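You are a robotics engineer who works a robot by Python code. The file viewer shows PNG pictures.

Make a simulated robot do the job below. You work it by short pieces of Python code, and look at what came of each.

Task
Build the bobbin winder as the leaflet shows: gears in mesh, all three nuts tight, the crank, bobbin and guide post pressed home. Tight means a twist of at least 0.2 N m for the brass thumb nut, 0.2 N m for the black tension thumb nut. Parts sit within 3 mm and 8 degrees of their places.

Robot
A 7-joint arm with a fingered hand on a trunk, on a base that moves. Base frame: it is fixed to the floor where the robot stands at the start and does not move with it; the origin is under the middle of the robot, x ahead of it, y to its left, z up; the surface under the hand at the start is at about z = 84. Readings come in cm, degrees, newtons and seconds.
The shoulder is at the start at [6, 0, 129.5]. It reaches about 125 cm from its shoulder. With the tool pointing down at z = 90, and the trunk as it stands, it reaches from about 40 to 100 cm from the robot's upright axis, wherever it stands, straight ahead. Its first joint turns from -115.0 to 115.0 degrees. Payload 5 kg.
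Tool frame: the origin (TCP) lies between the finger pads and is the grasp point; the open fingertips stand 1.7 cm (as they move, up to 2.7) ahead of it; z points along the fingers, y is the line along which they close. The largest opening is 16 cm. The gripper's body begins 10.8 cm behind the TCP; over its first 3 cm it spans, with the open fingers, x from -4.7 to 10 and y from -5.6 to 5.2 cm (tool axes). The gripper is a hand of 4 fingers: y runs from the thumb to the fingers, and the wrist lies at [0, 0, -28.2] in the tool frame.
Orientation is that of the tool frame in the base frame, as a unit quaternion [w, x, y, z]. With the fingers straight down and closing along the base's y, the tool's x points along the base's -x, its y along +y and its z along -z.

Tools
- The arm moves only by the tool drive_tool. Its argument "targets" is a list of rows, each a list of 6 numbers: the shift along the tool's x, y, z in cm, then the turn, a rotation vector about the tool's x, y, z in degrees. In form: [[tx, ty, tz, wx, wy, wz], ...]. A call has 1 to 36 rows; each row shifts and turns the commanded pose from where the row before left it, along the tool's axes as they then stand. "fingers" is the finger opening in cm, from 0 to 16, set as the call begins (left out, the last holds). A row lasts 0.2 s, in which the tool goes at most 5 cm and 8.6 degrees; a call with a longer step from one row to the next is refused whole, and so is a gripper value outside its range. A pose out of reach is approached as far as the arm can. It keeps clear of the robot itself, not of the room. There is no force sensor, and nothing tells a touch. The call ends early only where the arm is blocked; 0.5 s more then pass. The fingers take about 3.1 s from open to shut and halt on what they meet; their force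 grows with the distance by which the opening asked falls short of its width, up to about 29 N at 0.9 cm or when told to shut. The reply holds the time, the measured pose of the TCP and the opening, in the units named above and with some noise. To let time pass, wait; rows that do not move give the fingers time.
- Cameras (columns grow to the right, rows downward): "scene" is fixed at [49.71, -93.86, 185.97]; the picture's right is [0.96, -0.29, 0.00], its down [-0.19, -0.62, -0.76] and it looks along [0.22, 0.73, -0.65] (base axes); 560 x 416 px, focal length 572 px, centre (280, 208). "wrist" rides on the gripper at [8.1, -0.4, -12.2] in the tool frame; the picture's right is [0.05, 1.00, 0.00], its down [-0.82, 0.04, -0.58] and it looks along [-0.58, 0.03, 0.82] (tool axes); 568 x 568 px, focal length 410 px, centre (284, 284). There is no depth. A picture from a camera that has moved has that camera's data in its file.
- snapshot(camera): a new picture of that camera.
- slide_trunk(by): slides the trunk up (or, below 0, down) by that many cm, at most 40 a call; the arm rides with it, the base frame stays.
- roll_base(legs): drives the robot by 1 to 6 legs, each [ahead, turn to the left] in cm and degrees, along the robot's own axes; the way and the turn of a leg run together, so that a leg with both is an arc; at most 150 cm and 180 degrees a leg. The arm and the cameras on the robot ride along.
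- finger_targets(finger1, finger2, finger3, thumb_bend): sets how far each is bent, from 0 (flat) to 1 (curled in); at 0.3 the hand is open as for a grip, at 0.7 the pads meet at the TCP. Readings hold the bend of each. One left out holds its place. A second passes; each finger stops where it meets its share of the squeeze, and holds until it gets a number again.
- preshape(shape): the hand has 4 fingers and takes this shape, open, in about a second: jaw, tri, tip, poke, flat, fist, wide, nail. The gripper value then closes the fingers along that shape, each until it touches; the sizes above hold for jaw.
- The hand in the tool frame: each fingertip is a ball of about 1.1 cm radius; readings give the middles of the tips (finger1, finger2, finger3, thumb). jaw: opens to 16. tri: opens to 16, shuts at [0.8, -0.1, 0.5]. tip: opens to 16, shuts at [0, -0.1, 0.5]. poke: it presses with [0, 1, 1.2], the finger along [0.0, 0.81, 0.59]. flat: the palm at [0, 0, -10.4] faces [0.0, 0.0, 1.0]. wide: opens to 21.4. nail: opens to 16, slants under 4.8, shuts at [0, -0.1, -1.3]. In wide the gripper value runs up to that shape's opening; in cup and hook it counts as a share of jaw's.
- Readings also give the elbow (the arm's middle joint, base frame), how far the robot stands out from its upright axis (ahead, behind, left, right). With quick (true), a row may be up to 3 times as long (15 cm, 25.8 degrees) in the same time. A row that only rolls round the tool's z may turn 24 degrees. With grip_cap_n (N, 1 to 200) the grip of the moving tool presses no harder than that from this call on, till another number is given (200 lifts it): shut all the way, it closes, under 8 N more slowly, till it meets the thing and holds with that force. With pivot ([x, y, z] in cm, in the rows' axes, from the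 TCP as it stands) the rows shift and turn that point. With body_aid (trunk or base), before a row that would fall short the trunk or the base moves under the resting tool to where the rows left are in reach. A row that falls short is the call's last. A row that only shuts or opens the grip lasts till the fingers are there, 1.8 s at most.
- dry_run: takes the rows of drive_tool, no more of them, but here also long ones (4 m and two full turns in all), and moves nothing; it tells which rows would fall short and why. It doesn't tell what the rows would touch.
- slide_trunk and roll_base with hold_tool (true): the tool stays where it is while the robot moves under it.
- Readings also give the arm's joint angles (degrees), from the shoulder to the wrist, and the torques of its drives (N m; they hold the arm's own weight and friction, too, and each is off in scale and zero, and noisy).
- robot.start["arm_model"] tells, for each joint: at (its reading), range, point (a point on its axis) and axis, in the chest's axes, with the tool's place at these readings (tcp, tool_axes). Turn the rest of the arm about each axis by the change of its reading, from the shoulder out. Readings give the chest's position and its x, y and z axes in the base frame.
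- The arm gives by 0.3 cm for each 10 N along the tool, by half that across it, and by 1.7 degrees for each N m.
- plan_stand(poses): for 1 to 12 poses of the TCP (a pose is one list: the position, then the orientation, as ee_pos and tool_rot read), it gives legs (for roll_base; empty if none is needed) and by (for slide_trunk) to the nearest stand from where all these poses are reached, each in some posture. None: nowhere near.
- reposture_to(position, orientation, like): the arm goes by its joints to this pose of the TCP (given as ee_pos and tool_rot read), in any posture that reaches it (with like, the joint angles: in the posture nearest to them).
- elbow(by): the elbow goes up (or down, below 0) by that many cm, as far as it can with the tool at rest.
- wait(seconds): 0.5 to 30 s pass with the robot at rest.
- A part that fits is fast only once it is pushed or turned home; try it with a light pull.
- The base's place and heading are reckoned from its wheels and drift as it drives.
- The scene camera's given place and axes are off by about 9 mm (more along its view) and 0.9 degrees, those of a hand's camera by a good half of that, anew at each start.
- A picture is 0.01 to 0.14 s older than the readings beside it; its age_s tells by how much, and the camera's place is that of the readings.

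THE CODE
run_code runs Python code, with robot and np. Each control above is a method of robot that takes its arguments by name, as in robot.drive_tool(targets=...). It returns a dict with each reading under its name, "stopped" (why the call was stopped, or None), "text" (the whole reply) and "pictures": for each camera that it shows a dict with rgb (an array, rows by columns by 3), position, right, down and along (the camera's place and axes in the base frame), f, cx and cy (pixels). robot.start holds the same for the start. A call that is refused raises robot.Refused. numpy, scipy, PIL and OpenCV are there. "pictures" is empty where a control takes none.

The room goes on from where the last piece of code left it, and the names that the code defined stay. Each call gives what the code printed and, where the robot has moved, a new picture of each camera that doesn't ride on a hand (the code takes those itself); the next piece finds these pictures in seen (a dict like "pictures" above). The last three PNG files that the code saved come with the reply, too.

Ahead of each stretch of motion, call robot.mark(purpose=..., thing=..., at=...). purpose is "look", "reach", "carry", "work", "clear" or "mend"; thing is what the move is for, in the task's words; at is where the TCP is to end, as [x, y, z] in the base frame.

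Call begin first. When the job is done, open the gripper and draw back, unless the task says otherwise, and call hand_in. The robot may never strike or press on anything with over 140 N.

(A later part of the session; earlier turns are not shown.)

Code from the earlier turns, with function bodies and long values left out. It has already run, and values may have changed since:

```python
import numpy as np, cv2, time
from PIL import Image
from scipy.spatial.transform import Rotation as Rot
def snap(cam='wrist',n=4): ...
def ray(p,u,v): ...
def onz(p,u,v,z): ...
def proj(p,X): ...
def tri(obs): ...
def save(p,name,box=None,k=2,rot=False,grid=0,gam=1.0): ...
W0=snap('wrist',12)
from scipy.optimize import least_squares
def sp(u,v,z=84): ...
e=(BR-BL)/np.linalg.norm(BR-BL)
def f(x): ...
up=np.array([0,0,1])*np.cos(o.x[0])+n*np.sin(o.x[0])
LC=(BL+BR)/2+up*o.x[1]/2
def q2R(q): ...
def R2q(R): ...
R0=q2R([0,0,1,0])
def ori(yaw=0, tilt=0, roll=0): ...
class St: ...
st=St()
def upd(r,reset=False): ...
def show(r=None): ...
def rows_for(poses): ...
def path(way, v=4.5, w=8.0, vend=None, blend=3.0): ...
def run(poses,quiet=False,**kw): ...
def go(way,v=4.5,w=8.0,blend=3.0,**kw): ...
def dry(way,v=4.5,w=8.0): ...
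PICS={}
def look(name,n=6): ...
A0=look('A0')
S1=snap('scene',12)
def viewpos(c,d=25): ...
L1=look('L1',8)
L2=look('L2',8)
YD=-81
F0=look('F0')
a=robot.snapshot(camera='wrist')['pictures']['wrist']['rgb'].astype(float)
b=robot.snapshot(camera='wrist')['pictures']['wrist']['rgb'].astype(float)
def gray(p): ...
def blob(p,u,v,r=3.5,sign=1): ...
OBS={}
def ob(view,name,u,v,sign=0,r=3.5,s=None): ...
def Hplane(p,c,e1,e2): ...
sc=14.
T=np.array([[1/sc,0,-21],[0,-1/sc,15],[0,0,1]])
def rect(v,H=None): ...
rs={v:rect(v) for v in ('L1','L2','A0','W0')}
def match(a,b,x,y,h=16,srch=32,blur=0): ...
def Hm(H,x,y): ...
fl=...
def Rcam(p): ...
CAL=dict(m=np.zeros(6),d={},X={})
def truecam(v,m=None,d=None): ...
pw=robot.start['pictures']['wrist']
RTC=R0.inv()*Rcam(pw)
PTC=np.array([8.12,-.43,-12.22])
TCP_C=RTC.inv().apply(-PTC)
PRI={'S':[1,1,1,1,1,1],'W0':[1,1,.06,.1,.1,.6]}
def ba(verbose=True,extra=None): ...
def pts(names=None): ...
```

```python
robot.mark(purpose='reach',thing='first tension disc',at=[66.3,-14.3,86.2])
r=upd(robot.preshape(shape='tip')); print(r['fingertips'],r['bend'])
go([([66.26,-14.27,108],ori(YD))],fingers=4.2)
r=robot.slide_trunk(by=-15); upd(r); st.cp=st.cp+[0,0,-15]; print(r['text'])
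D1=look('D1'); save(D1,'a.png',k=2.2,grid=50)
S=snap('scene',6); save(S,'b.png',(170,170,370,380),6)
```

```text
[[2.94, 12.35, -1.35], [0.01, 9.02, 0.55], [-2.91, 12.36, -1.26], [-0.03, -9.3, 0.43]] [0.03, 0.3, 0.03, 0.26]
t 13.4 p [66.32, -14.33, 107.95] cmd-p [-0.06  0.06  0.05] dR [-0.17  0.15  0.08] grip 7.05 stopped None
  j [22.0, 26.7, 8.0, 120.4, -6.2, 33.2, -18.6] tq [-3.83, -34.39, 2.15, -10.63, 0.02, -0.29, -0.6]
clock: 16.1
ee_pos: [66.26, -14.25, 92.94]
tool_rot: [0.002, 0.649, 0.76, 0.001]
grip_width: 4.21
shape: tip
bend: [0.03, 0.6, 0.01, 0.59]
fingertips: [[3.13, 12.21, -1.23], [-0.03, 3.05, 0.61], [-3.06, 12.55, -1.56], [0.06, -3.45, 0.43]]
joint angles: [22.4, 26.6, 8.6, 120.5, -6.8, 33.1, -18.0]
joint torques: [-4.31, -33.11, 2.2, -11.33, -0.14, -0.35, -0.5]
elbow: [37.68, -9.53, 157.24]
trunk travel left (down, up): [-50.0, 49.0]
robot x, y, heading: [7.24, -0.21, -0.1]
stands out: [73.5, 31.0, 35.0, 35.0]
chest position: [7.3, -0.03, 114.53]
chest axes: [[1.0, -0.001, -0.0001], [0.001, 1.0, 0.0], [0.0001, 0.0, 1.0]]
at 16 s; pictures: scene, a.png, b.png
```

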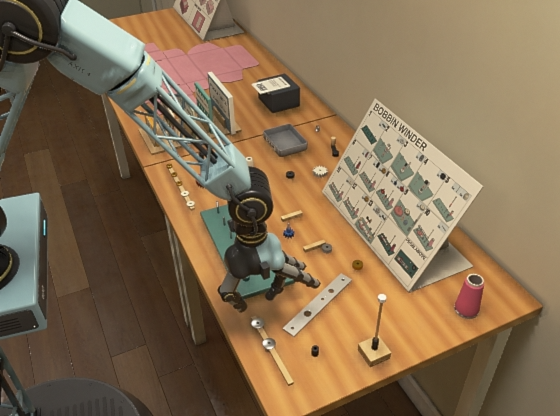

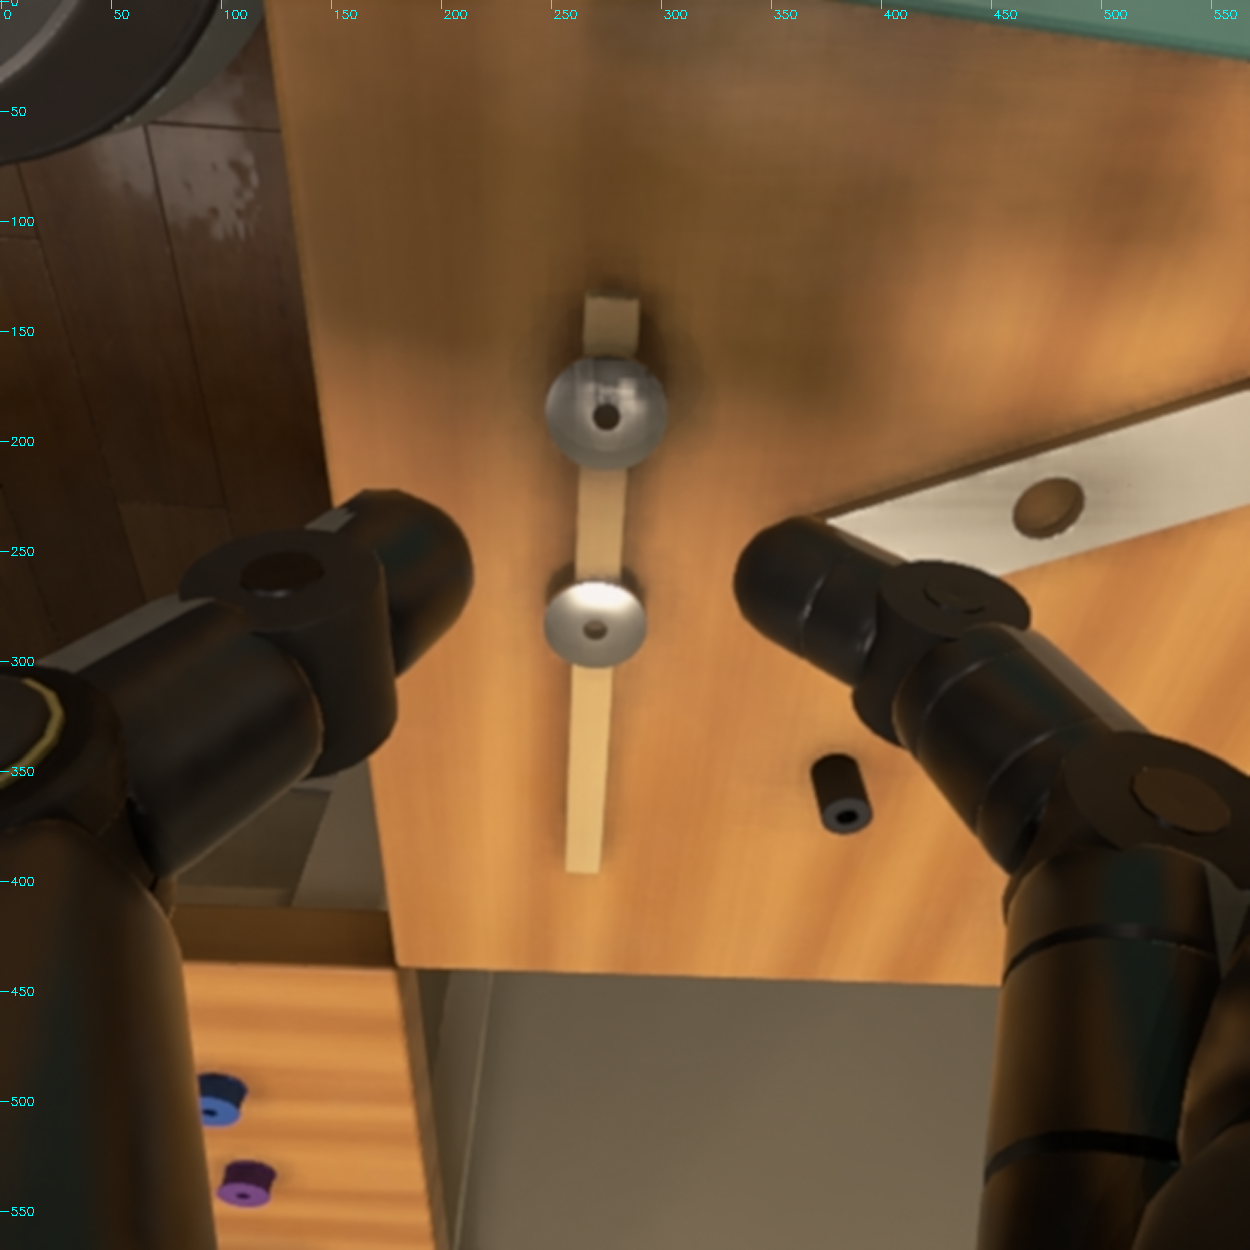

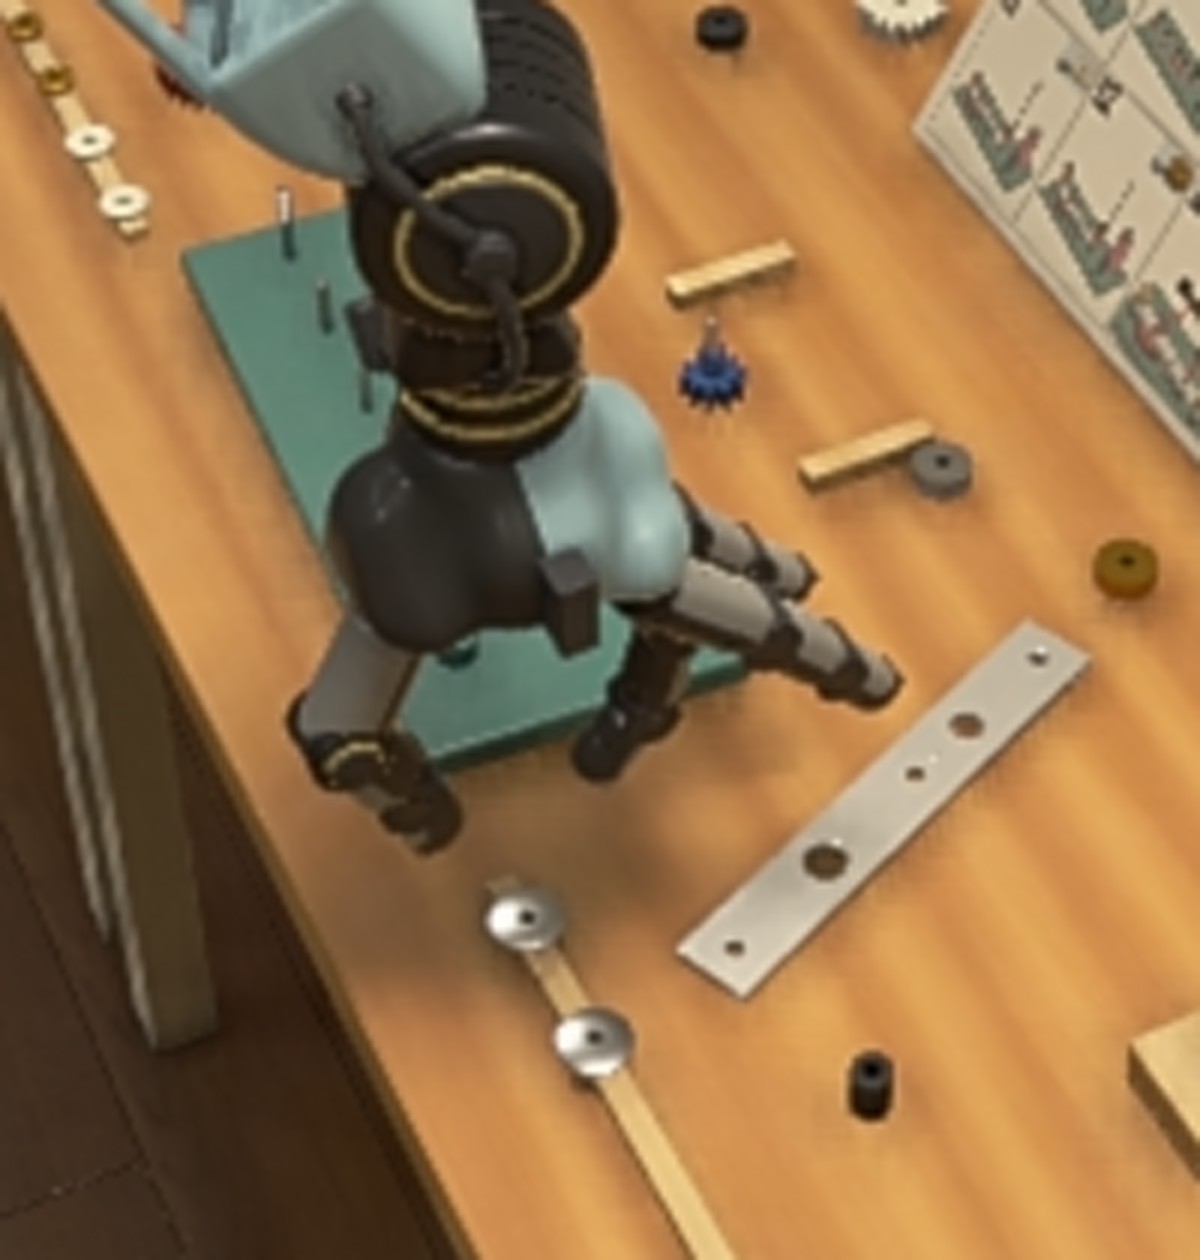

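```python
from scipy.ndimage import map_coordinates, gaussian_filter
def edges(p,U,N,w=3,sign=0):
    img=gaussian_filter(p['rgb'],(0.6,0.6,0)); t=np.arange(-w,w+.01,.25)
    Q=U[:,None,:]+N[:,None,:]*t[None,:,None]
    v=np.stack([map_coordinates(img[...,c],[Q[...,1],Q[...,0]],order=3,mode='nearest') for c in range(3)],-1)
    g=np.gradient(v,axis=1)*4
    m=np.linalg.norm(g,axis=2)
    if sign: m=m*(np.sign(g.sum(2))==sign)
    m2=m*np.exp(-(t/(1.6*w))**2)
    i=np.clip(m2.argmax(1),1,len(t)-2); r=np.arange(len(U))
    den=m[r,i-1]-2*m[r,i]+m[r,i+1]; off=np.clip((m[r,i-1]-m[r,i+1])/(2*np.where(den==0,-1e-9,den)),-1,1)
    return U+N*(t[i]+off*.25)[:,None],m[r,i]
def fitcurve(p,fn,x0,ws=(4,2.5,1.5),sign=0,prior=None,minm=3):
    # fn(x)-> (pixel points, outward pixel normals)
    x=np.array(x0,float)
    for w in ws:
        U,N=fn(x); E,m=edges(p,U,N,w,sign); wt=np.clip(m/np.median(m),0,1)*(m>minm)
        def f(y):
            r=((fn(y)[0]-E)*N).sum(1)*wt
            return np.r_[r,prior(y)] if prior else r
        o=least_squares(f,x,loss='cauchy',f_scale=.4); x=o.x
    return x,E,float(np.median(np.abs(((fn(x)[0]-E)*N).sum(1))))
def circ(p,c,r,ang,R=None):
    a=np.radians(ang); d=np.c_[np.cos(a),np.sin(a),0*a]; t=np.c_[-np.sin(a),np.cos(a),0*a]
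    if R is not None: d=R.apply(d); t=R.apply(t)
    U=proj(p,c+r*d); T=proj(p,c+r*d+1e-3*t)-U; N=np.c_[T[:,1],-T[:,0]]; N/=np.linalg.norm(N,axis=1)[:,None]
    N*=np.sign(((proj(p,c+(r+1e-3)*d)-U)*N).sum(1))[:,None]
    return U,N
def cat(*a): return np.vstack([x[0] for x in a]),np.vstack([x[1] for x in a])
def away(p,c,R=None):
    d=np.array(c)-p['position']
    if R is not None: d=R.inv().apply(d)
    return np.degrees(np.arctan2(d[1],d[0]))
def draw(p,name,curves=(),dots=(),box=None,k=8,gam=1.0,pad=18):
    if box is None:
        A=np.vstack([*curves,*dots]); box=(max(int(A[:,0].min())-pad,0),max(int(A[:,1].min())-pad,0),min(int(A[:,0].max())+pad,p['rgb'].shape[1]),min(int(A[:,1].max())+pad,p['rgb'].shape[0]))
        k=min(k,max(2,int(1000/max(box[2]-box[0],box[3]-box[1]))))
    save(p,name,box,k,gam=gam,grid=10 if k>=6 else 20); c=np.array(Image.open(name))
    for U in curves:
        for u,v in np.atleast_2d(U): cv2.circle(c,(int(round((u-box[0]+.5)*k-.5)),int(round((v-box[1]+.5)*k-.5))),1,(0,255,0),-1)
    for U in dots:
        for u,v in np.atleast_2d(U): cv2.circle(c,(int(round((u-box[0]+.5)*k-.5)),int(round((v-box[1]+.5)*k-.5))),1,(255,0,255),-1)
    Image.fromarray(c).save(name)
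def sphere(p,c,r,ang):
    d=c-p['position'];L=np.linalg.norm(d);d=d/L; e1=np.array(p['right'])-d*(d@p['right']);e1/=np.linalg.norm(e1);e2=np.cross(d,e1)
    a=np.radians(ang); D=np.outer(np.cos(a),e1)+np.outer(np.sin(a),e2)
    U=proj(p,c+D*r/np.sqrt(1-(r/L)**2)); N=proj(p,c+D*(r+.05))-proj(p,c+D*r); return U,N/np.linalg.norm(N,axis=1)[:,None]
def intool(p):
    # the picture with its calibrated camera in the tool frame
    m=CAL['m']; M=(RTC*Rot.from_rotvec(np.radians(m[3:]))).as_matrix(); q=dict(p)
    q.update(position=PTC+RTC.apply(m[:3]),right=M[:,0],down=M[:,1],along=M[:,2]); return q
q=intool(D1); cur=[];dots=[]
for c0,ang in (([0,-3.3,.42],np.arange(-70,50,5)),([0,3.1,.6],np.arange(125,260,5))):
    x,E,res=fitcurve(q,lambda x:sphere(q,np.array([x[0],x[1],c0[2]]),x[2],ang),[c0[0],c0[1],1.1],ws=(10,5,2)); print(x,res)
    cur.append(sphere(q,np.array([x[0],x[1],c0[2]]),x[2],np.arange(0,360,5))[0]);dots.append(E)
draw(D1,'a.png',cur,dots,box=(130,150,410,320),k=5,gam=.7)
save(D1,'b.png',(235,125,315,310),7,grid=10)
save(np.vstack([L1['rgb'][::-1,::-1][50:220,220:520],L2['rgb'][::-1,::-1][45:215,100:400]]),'c.png',k=4)
```

```text
[-0.15 -3.37  1.25] 0.15167107455424061
[-0.12  3.24  1.03] 0.14456986863980703
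at 16 s; pictures: a.png, b.png, c.png
```

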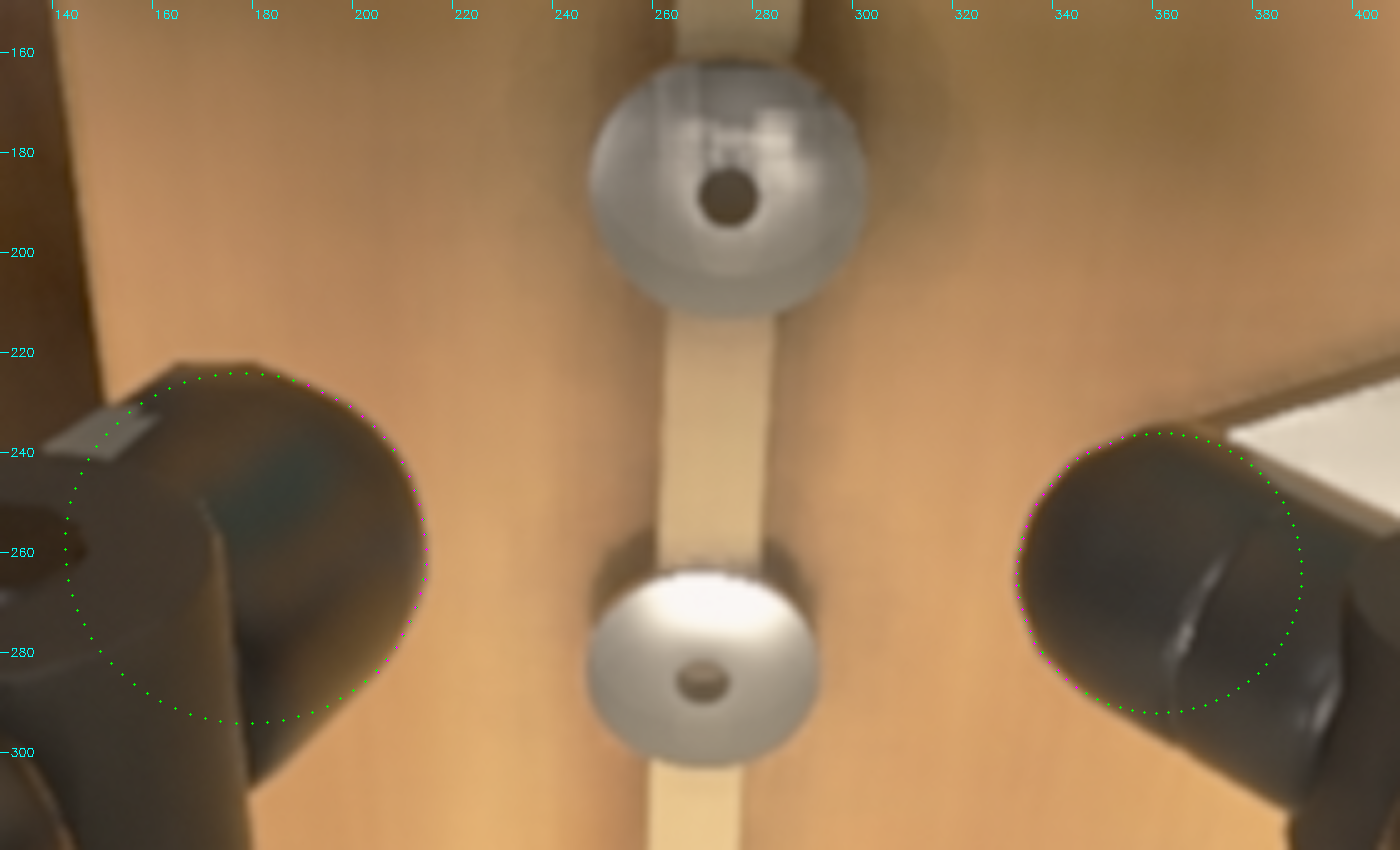

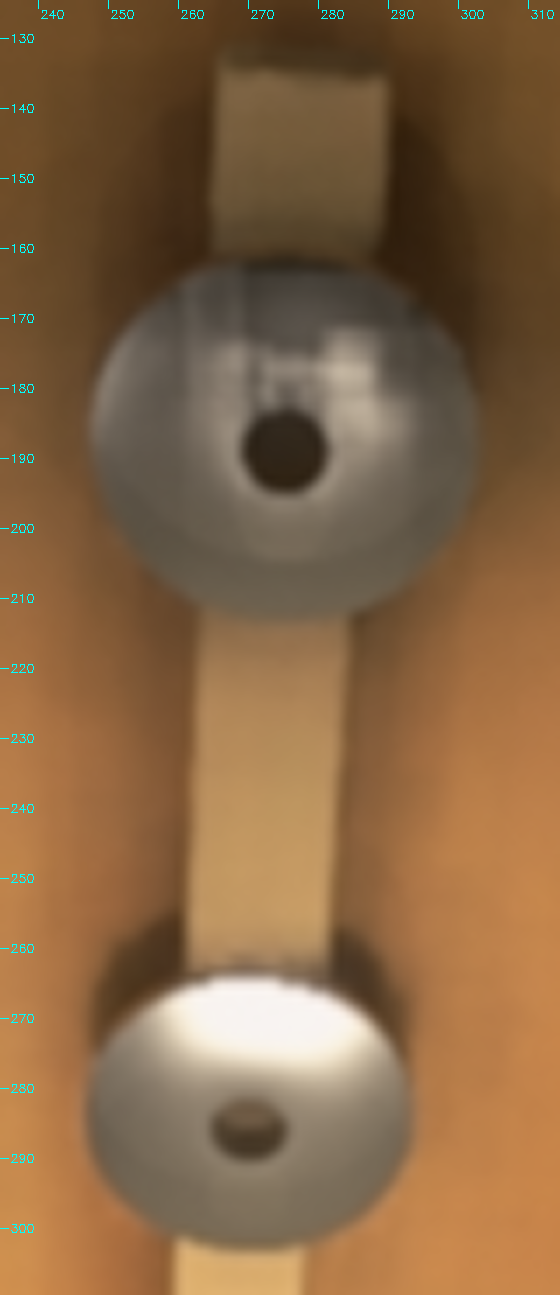

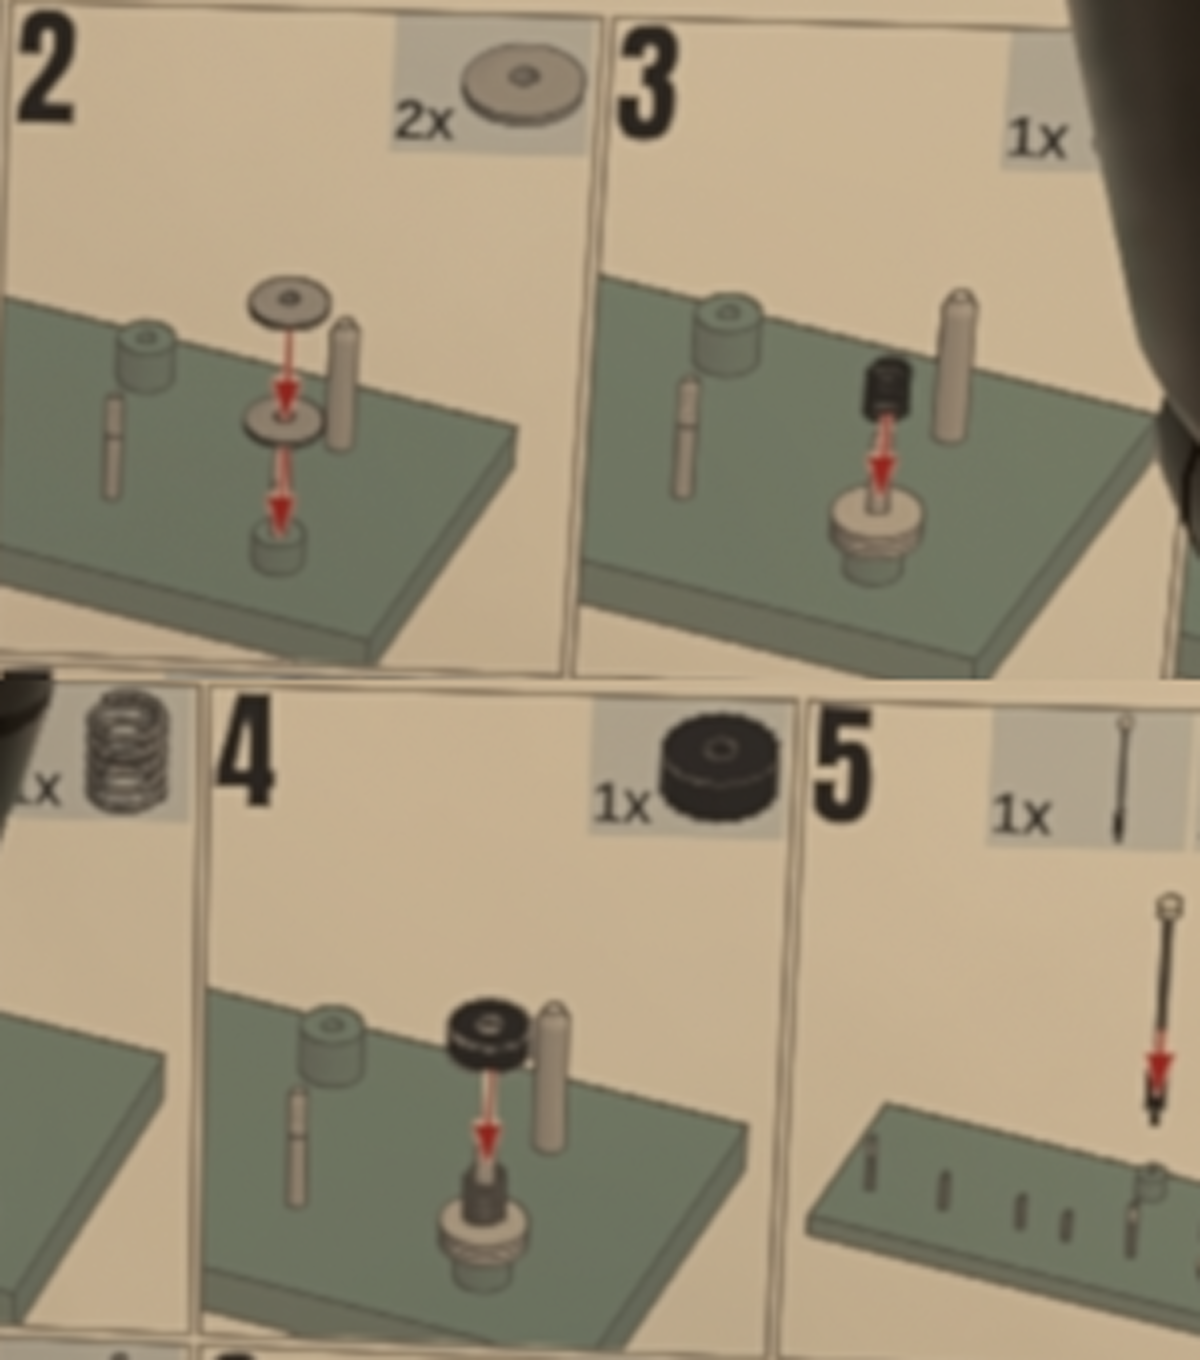

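```python
def fithole(p,c,r,z=None,ang=np.arange(0,360,12),ws=(3,2,1.5),fixr=False,sign=0):
    z=c[2] if z is None else z
    x,E,res=fitcurve(p,lambda x:circ(p,np.array([x[0],x[1],z]),r if fixr else x[2],ang),[c[0],c[1],r],ws=ws,sign=sign,prior=(lambda x:[x[2]-r]) if fixr else None)
    C=np.array([x[0],x[1],z]); return C,x[2],E,res
def obc(view,name,u,v,z,r,s=.3,**kw):
    p=truecam(view); C,rr,E,res=fithole(p,onz(p,u,v,z),r,**kw); uv=proj(p,C); OBS[(view,name)]=(uv[0],uv[1],s); print(view,name,uv,C,'r',round(rr,3),'res',round(res,2)); return E
E=[obc('D1','disc1',275.2,188.7,85.4,.3),obc('D1','disc2',270,285.8,85.4,.3),obc('D1','spacerR',384.4,370.8,86.3,.3,s=.5),obc('D1','plBig',476.3,230.5,84.8,.8)]
E2=[obc('F0','plBig',405.1,344.6,84.8,.8)]
save(F0,'b.png',(285,300,375,420),9,grid=10)
TIPOBS=[]
q=intool(D1)
TIPOBS=[(np.array([0,-3.4,.42]),proj(q,np.array([-.15,-3.37,.42]))),(np.array([0,3.2,.6]),proj(q,np.array([-.12,3.24,.6])))]
def extra(X,m):
    M=(RTC*Rot.from_rotvec(np.radians(m[3:]))).as_matrix(); q=dict(position=PTC+RTC.apply(m[:3]),right=M[:,0],down=M[:,1],along=M[:,2],f=D1['f'],cx=284,cy=284)
    out=[]
    for c,uv in TIPOBS: out+=list((proj(q,c)-uv)/np.array([2,2.5]))
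    return out
ba(extra=extra);pts(['disc1','disc2','tstud','plBig','plA','cFR','spacerR'])
p=truecam('D1'); c=CAL['X']['disc1']; aw=away(p,c)
C,rr,E3,res=fithole(p,c-[0,0,.1],1.4,ang=aw+np.arange(-100,101,6)); print(C,rr,res)
draw(D1,'a.png',[],E+[E3],k=5)
```

```text
D1 disc1 [275.25 189.  ] [ 66.19 -14.61  85.4 ] r 0.314 res 0.08
D1 disc2 [270.08 285.84] [ 67.09 -20.57  85.4 ] r 0.32 res 0.04
D1 spacerR [384.57 370.98] [ 75.73 -25.19  86.3 ] r 0.299 res 0.08
D1 plBig [476.04 230.82] [ 77.69 -14.94  84.8 ] r 0.876 res 0.05
F0 plBig [405.11 344.84] [ 77.74 -14.74  84.8 ] r 0.838 res 0.1
mount [ 0.27  0.05  0.22 -0.1   0.25  0.05] sd [0.05 0.07 0.1  0.13 0.11 0.11] cost 15.424389418568557 328
  A0 [-0.01  0.01  0.    0.04  0.05  0.02]
  D1 [ 0.02  0.03 -0.02  0.03 -0.03 -0.02]
  F0 [-0.02 -0.03  0.01 -0.15  0.07  0.  ]
  L1 [ 0.02  0.01  0.04  0.05 -0.02 -0.01]
  L2 [-0.01 -0.02 -0.01 -0.05  0.01  0.02]
  S [-0.77  0.8  -0.25  0.52  0.77 -0.29]
  W0 [-0.02 -0.14 -0.03  0.01  0.03 -0.11]
disc1 [ 66.17 -14.51  85.3 ] [0.07 0.09 0.18]
disc2 [ 67.04 -20.44  85.36] [0.07 0.11 0.17]
tstud [66.89 -1.48 90.86] [0.07 0.09 0.18]
plBig [ 77.64 -14.84  84.77] [0.09 0.09 0.16]
plA [ 73.15 -17.69  84.76] [0.09 0.11 0.16]
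cFR [64.27 -6.4  85.63] [0.08 0.11 0.19]
spacerR [ 75.72 -25.13  86.22] [0.1  0.12 0.16]
[ 66.17 -14.51  85.2 ] 1.407726023983744 0.1366704327874736
at 16 s; pictures: b.png, a.png
```

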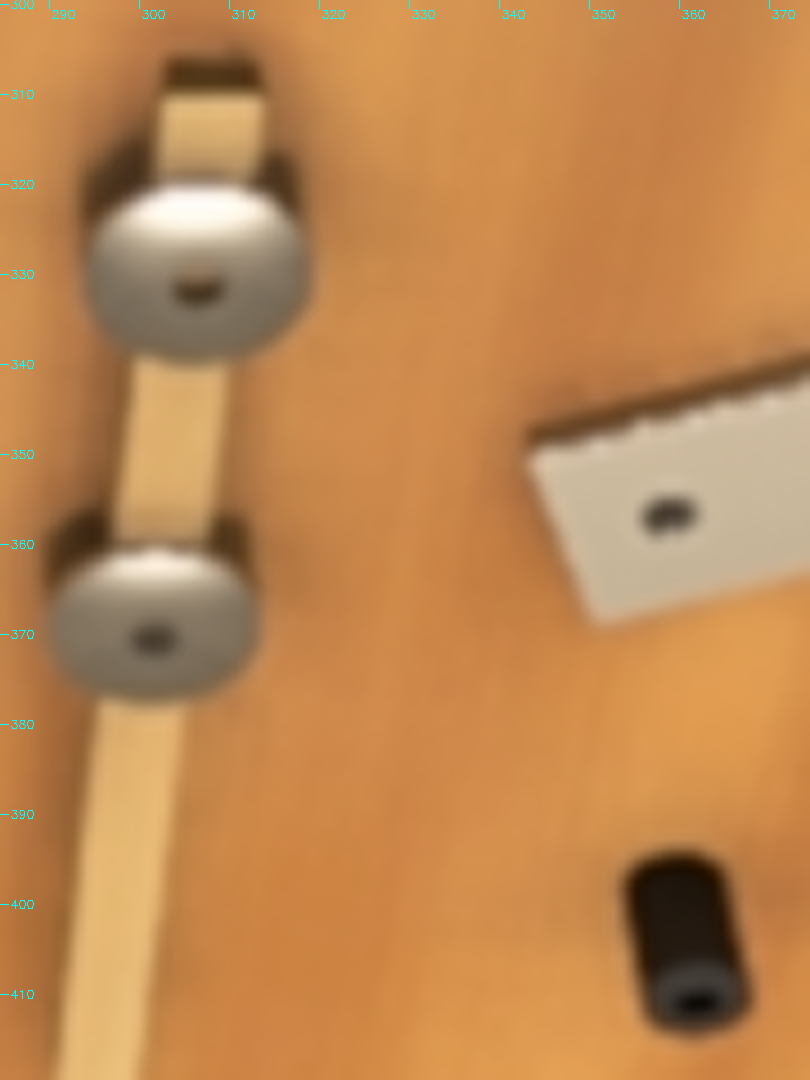

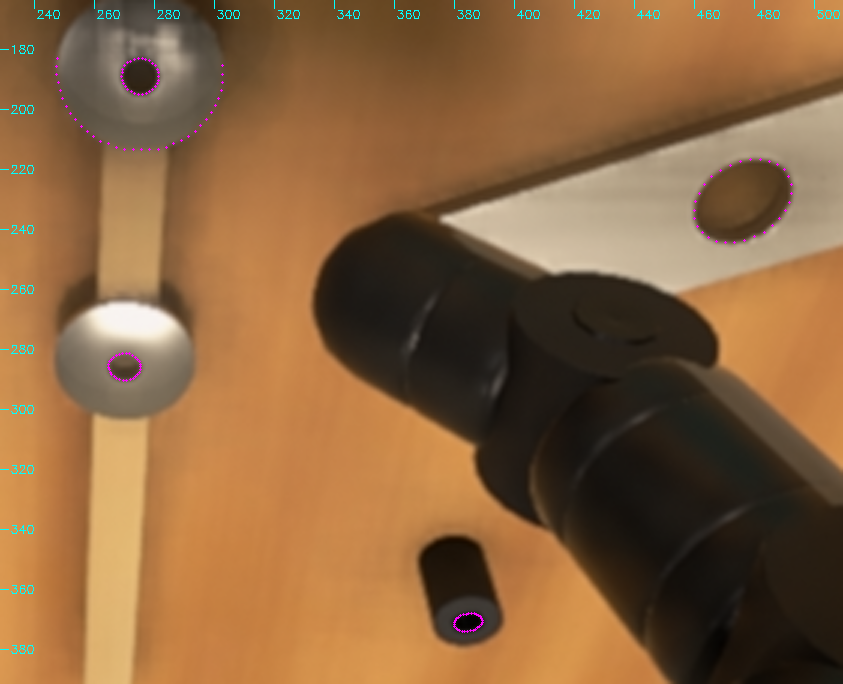

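```python
c=CAL['X']['disc1']
go([([c[0],c[1],86.05],ori(YD))],v=2.5)
print(st.r['fingertips'])
D2=look('D2'); print('cam tool',D2['position']-st.R.apply(PTC))
q=intool(D2)
save(D2,'a.png',(150,170,400,420),5,grid=20,gam=.8)
```

```text
t 17.6 p [66.19, -14.52, 85.87] cmd-p [-0.02  0.01  0.18] dR [ 0.06  0.25 -0.01] grip 4.21 stopped None
  j [21.1, 33.6, 6.8, 121.1, -8.4, 25.6, -16.9] tq [-4.42, -35.25, 2.46, -9.87, -0.14, -0.4, -0.65]
[[3.13, 12.21, -1.23], [-0.03, 3.05, 0.61], [-3.06, 12.55, -1.56], [0.06, -3.45, 0.43]]
cam tool [ 66.25 -14.71  85.85]
at 18 s; pictures: scene, a.png
```

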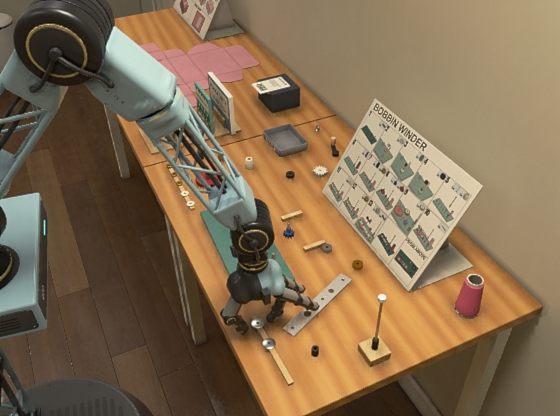

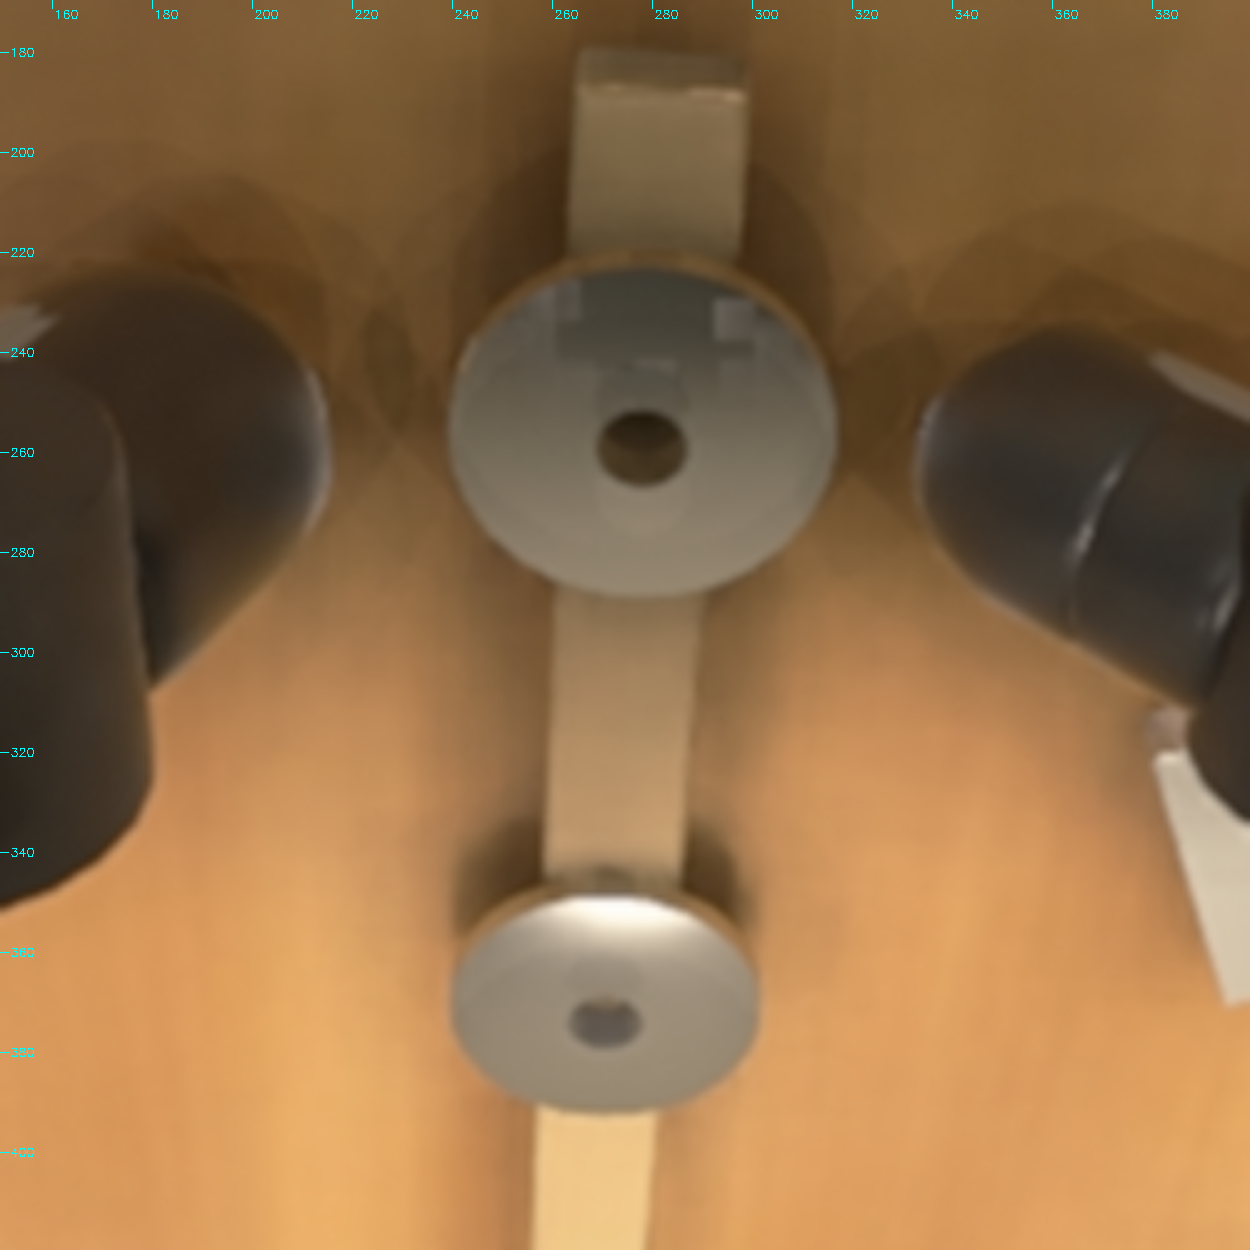

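```python
E=[obc('D2','disc1',277.7,259.2,85.2,.31),obc('D2','disc2',270.3,373.8,85.2,.31)]
for n in ('disc1','disc2'): OBS[('F0',n)]=(*OBS[('F0',n)][:2],1.0)
ob('D1','stripL',265.2,134.8);ob('D1','stripR',289.8,135.6);ob('D2','stripL',264.6,186.8);ob('D2','stripR',298.7,188.5);ob('F0','stripL',302.3,310);ob('F0','stripR',314,310.3)
ob('D1','stripRb',289,131.2);ob('D2','stripRb',298.3,180.3);ob('F0','stripRb',313.5,306.2)
ba(extra=extra);pts(['disc1','disc2','tstud','plBig','plA','cFR','spacerR','stripL','stripR','stripRb'])
print(D2['age_s'],st.r['elbow'])
q=intool(D2)
for z in (.5,.6,.7,.8,.9,1.0,1.1):
    C,rr,_,res=fithole(q,onz(q,278,256,z),1.4,ang=180+np.arange(-80,81,5)); print(z,C,rr,res,onz(q,*OBS[('D2','disc1')][:2],z-.12))
```

```text
D2 disc1 [277.94 259.39] [ 66.34 -14.57  85.2 ] r 0.325 res 0.04
D2 disc2 [270.58 374.26] [ 67.24 -20.57  85.2 ] r 0.32 res 0.05
mount [ 0.25  0.04  0.27 -0.11  0.32  0.04] sd [0.05 0.07 0.1  0.12 0.1  0.11] cost 18.067937043937505 356
  A0 [-0.01  0.    0.01  0.01  0.05  0.01]
  D1 [ 0.09  0.03 -0.03  0.05 -0.05  0.  ]
  D2 [-0.08 -0.01  0.01 -0.02  0.01 -0.01]
  F0 [-0.   -0.02  0.   -0.11  0.03  0.01]
  L1 [ 0.01  0.02  0.04  0.05 -0.02 -0.01]
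  L2 [-0.   -0.02 -0.01 -0.05 -0.    0.02]
  S [-0.64  0.75 -0.34  0.55  0.77 -0.24]
  W0 [-0.02 -0.15 -0.03 -0.    0.03 -0.12]
disc1 [ 66.24 -14.5   85.34] [0.07 0.08 0.16]
disc2 [ 67.13 -20.46  85.31] [0.07 0.1  0.15]
tstud [66.94 -1.49 90.82] [0.07 0.09 0.17]
plBig [ 77.73 -14.86  84.72] [0.09 0.08 0.15]
plA [ 73.22 -17.69  84.71] [0.09 0.11 0.16]
cFR [64.33 -6.4  85.59] [0.08 0.11 0.18]
spacerR [ 75.8  -25.13  86.18] [0.1  0.12 0.15]
stripL [ 65.28 -12.11  84.88] [0.07 0.09 0.21]
stripR [ 66.4  -11.89  84.96] [0.07 0.09 0.21]
stripRb [ 66.39 -11.85  84.33] [0.07 0.09 0.21]
0.035 [42.31, -10.74, 153.93]
0.5 [0.19 0.11 0.5 ] 1.3878776664333121 0.06905874397384493 [0.19 0.11 0.38]
0.6 [0.13 0.11 0.6 ] 1.3989602490683744 0.0690563269048822 [0.13 0.11 0.48]
0.7 [0.07 0.12 0.7 ] 1.4100428330251542 0.06905383271255683 [0.07 0.12 0.58]
0.8 [0.01 0.12 0.8 ] 1.421125378100424 0.0690518434621527 [0.01 0.12 0.68]
0.9 [-0.06  0.12  0.9 ] 1.4322080417624292 0.06904565089870074 [-0.06  0.12  0.78]
1.0 [-0.12  0.12  1.  ] 1.4432906905343308 0.0690423539025904 [-0.12  0.12  0.88]
1.1 [-0.18  0.13  1.1 ] 1.4543732958535485 0.06903831698085222 [-0.18  0.13  0.98]
at 18 s; pictures: none, as the robot has not moved
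```

```python
def onx(q,u,v,x):
    o,d=ray(q,u,v); return o+d*(x-o[0])/d[0]
q=intool(D1)
for nm,(u,v),x in [('DIP',(435,270),1.15),('PIP',(535,363),1.25),('IP',(128,260),1.35),('MCP',(-3,325),1.5)]: print(nm,onx(q,u,v,x))
def grip(cap=10,to=0,shift=None,n=1):
    p=st.cp+(st.cR.apply(shift) if shift is not None else 0)
    r=run([(p,st.cR)]*n,fingers=to,grip_cap_n=cap); print('  tips',r['fingertips'],r['bend']); return r
grip(10,shift=[.12,.05,0],n=5)
D3=look('D3'); save(D3,'a.png',(180,190,370,330),6,grid=20,gam=.8)
```

```text
DIP [ 1.15  4.99 -1.36]
PIP [ 1.25  6.09 -5.35]
IP [ 1.35 -4.3  -1.87]
MCP [ 1.5  -6.23 -5.02]
t 19.1 p [66.32, -14.48, 85.87] cmd-p [-0.12  0.1   0.18] dR [ 0.06  0.25 -0.01] grip 2.47 stopped None
  j [21.0, 33.6, 6.7, 121.1, -8.4, 25.5, -16.8] tq [-3.33, -35.75, 2.3, -9.48, 0.03, -0.18, -0.67]
  tips [[2.94, 11.14, -0.51], [-0.06, 2.12, 0.59], [-3.0, 11.59, -0.87], [-0.01, -2.5, 0.41]] [0.12, 0.65, 0.1, 0.63]
at 19 s; pictures: scene, a.png
```

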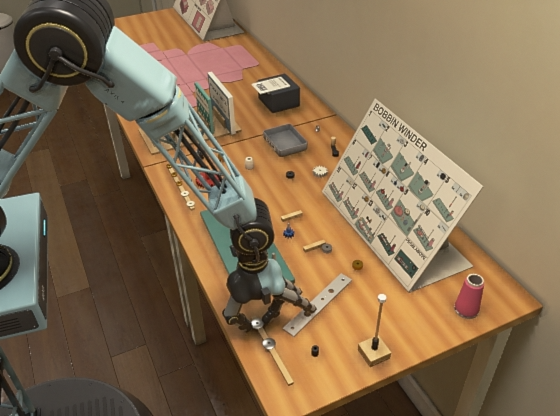

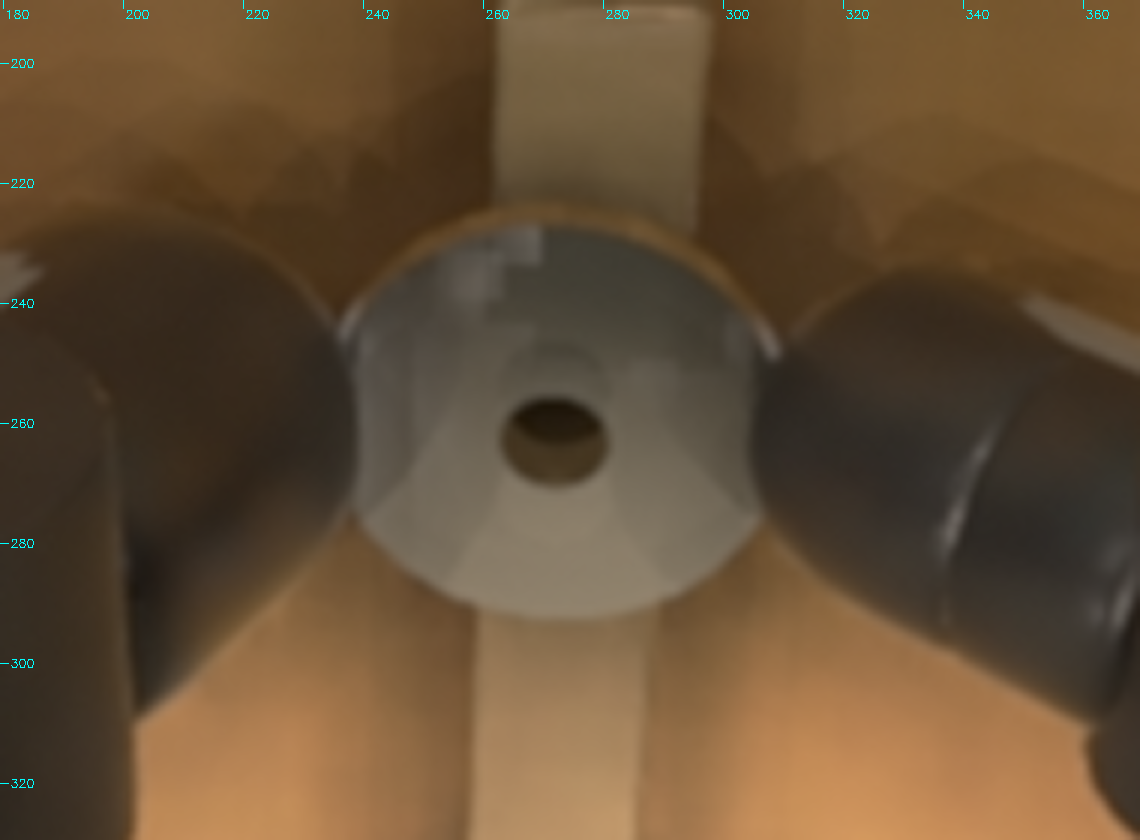

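```python
def lifted(way,lift=1.6,**kw):
    # slow first rows straight up, then the path
    p0,R0_=st.cp.copy(),st.cR
    first=[(p0+[0,0,.5],R0_),(p0+[0,0,lift],R0_)]
    st.cp=first[-1][0]; ps=path(way,kw.pop('v',4.5),kw.pop('w',8.0),blend=kw.pop('blend',3.0)); st.cp=p0
    return run(first+ps,**kw)
ts=CAL['X']['tstud']
robot.mark(purpose='carry',thing='first tension disc',at=[ts[0],ts[1],87.8])
lifted([([66.3,-13,93],None),([ts[0],ts[1],94.3],ori(-56))])
D4=look('D4'); save(D4,'a.png',k=2,grid=50); save(D4,'b.png',(190,140,370,330),6,grid=20,gam=.8)
```

```text
t 21.2 p [67.05, -1.56, 94.15] cmd-p [-0.11  0.07  0.15] dR [-0.05  0.15  0.21] grip 2.39 stopped None
  j [14.6, 25.1, 15.3, 121.8, -11.4, 34.3, -25.2] tq [-2.73, -32.04, 2.84, -11.57, 0.2, -0.37, -0.59]
at 21 s; pictures: scene, a.png, b.png
```

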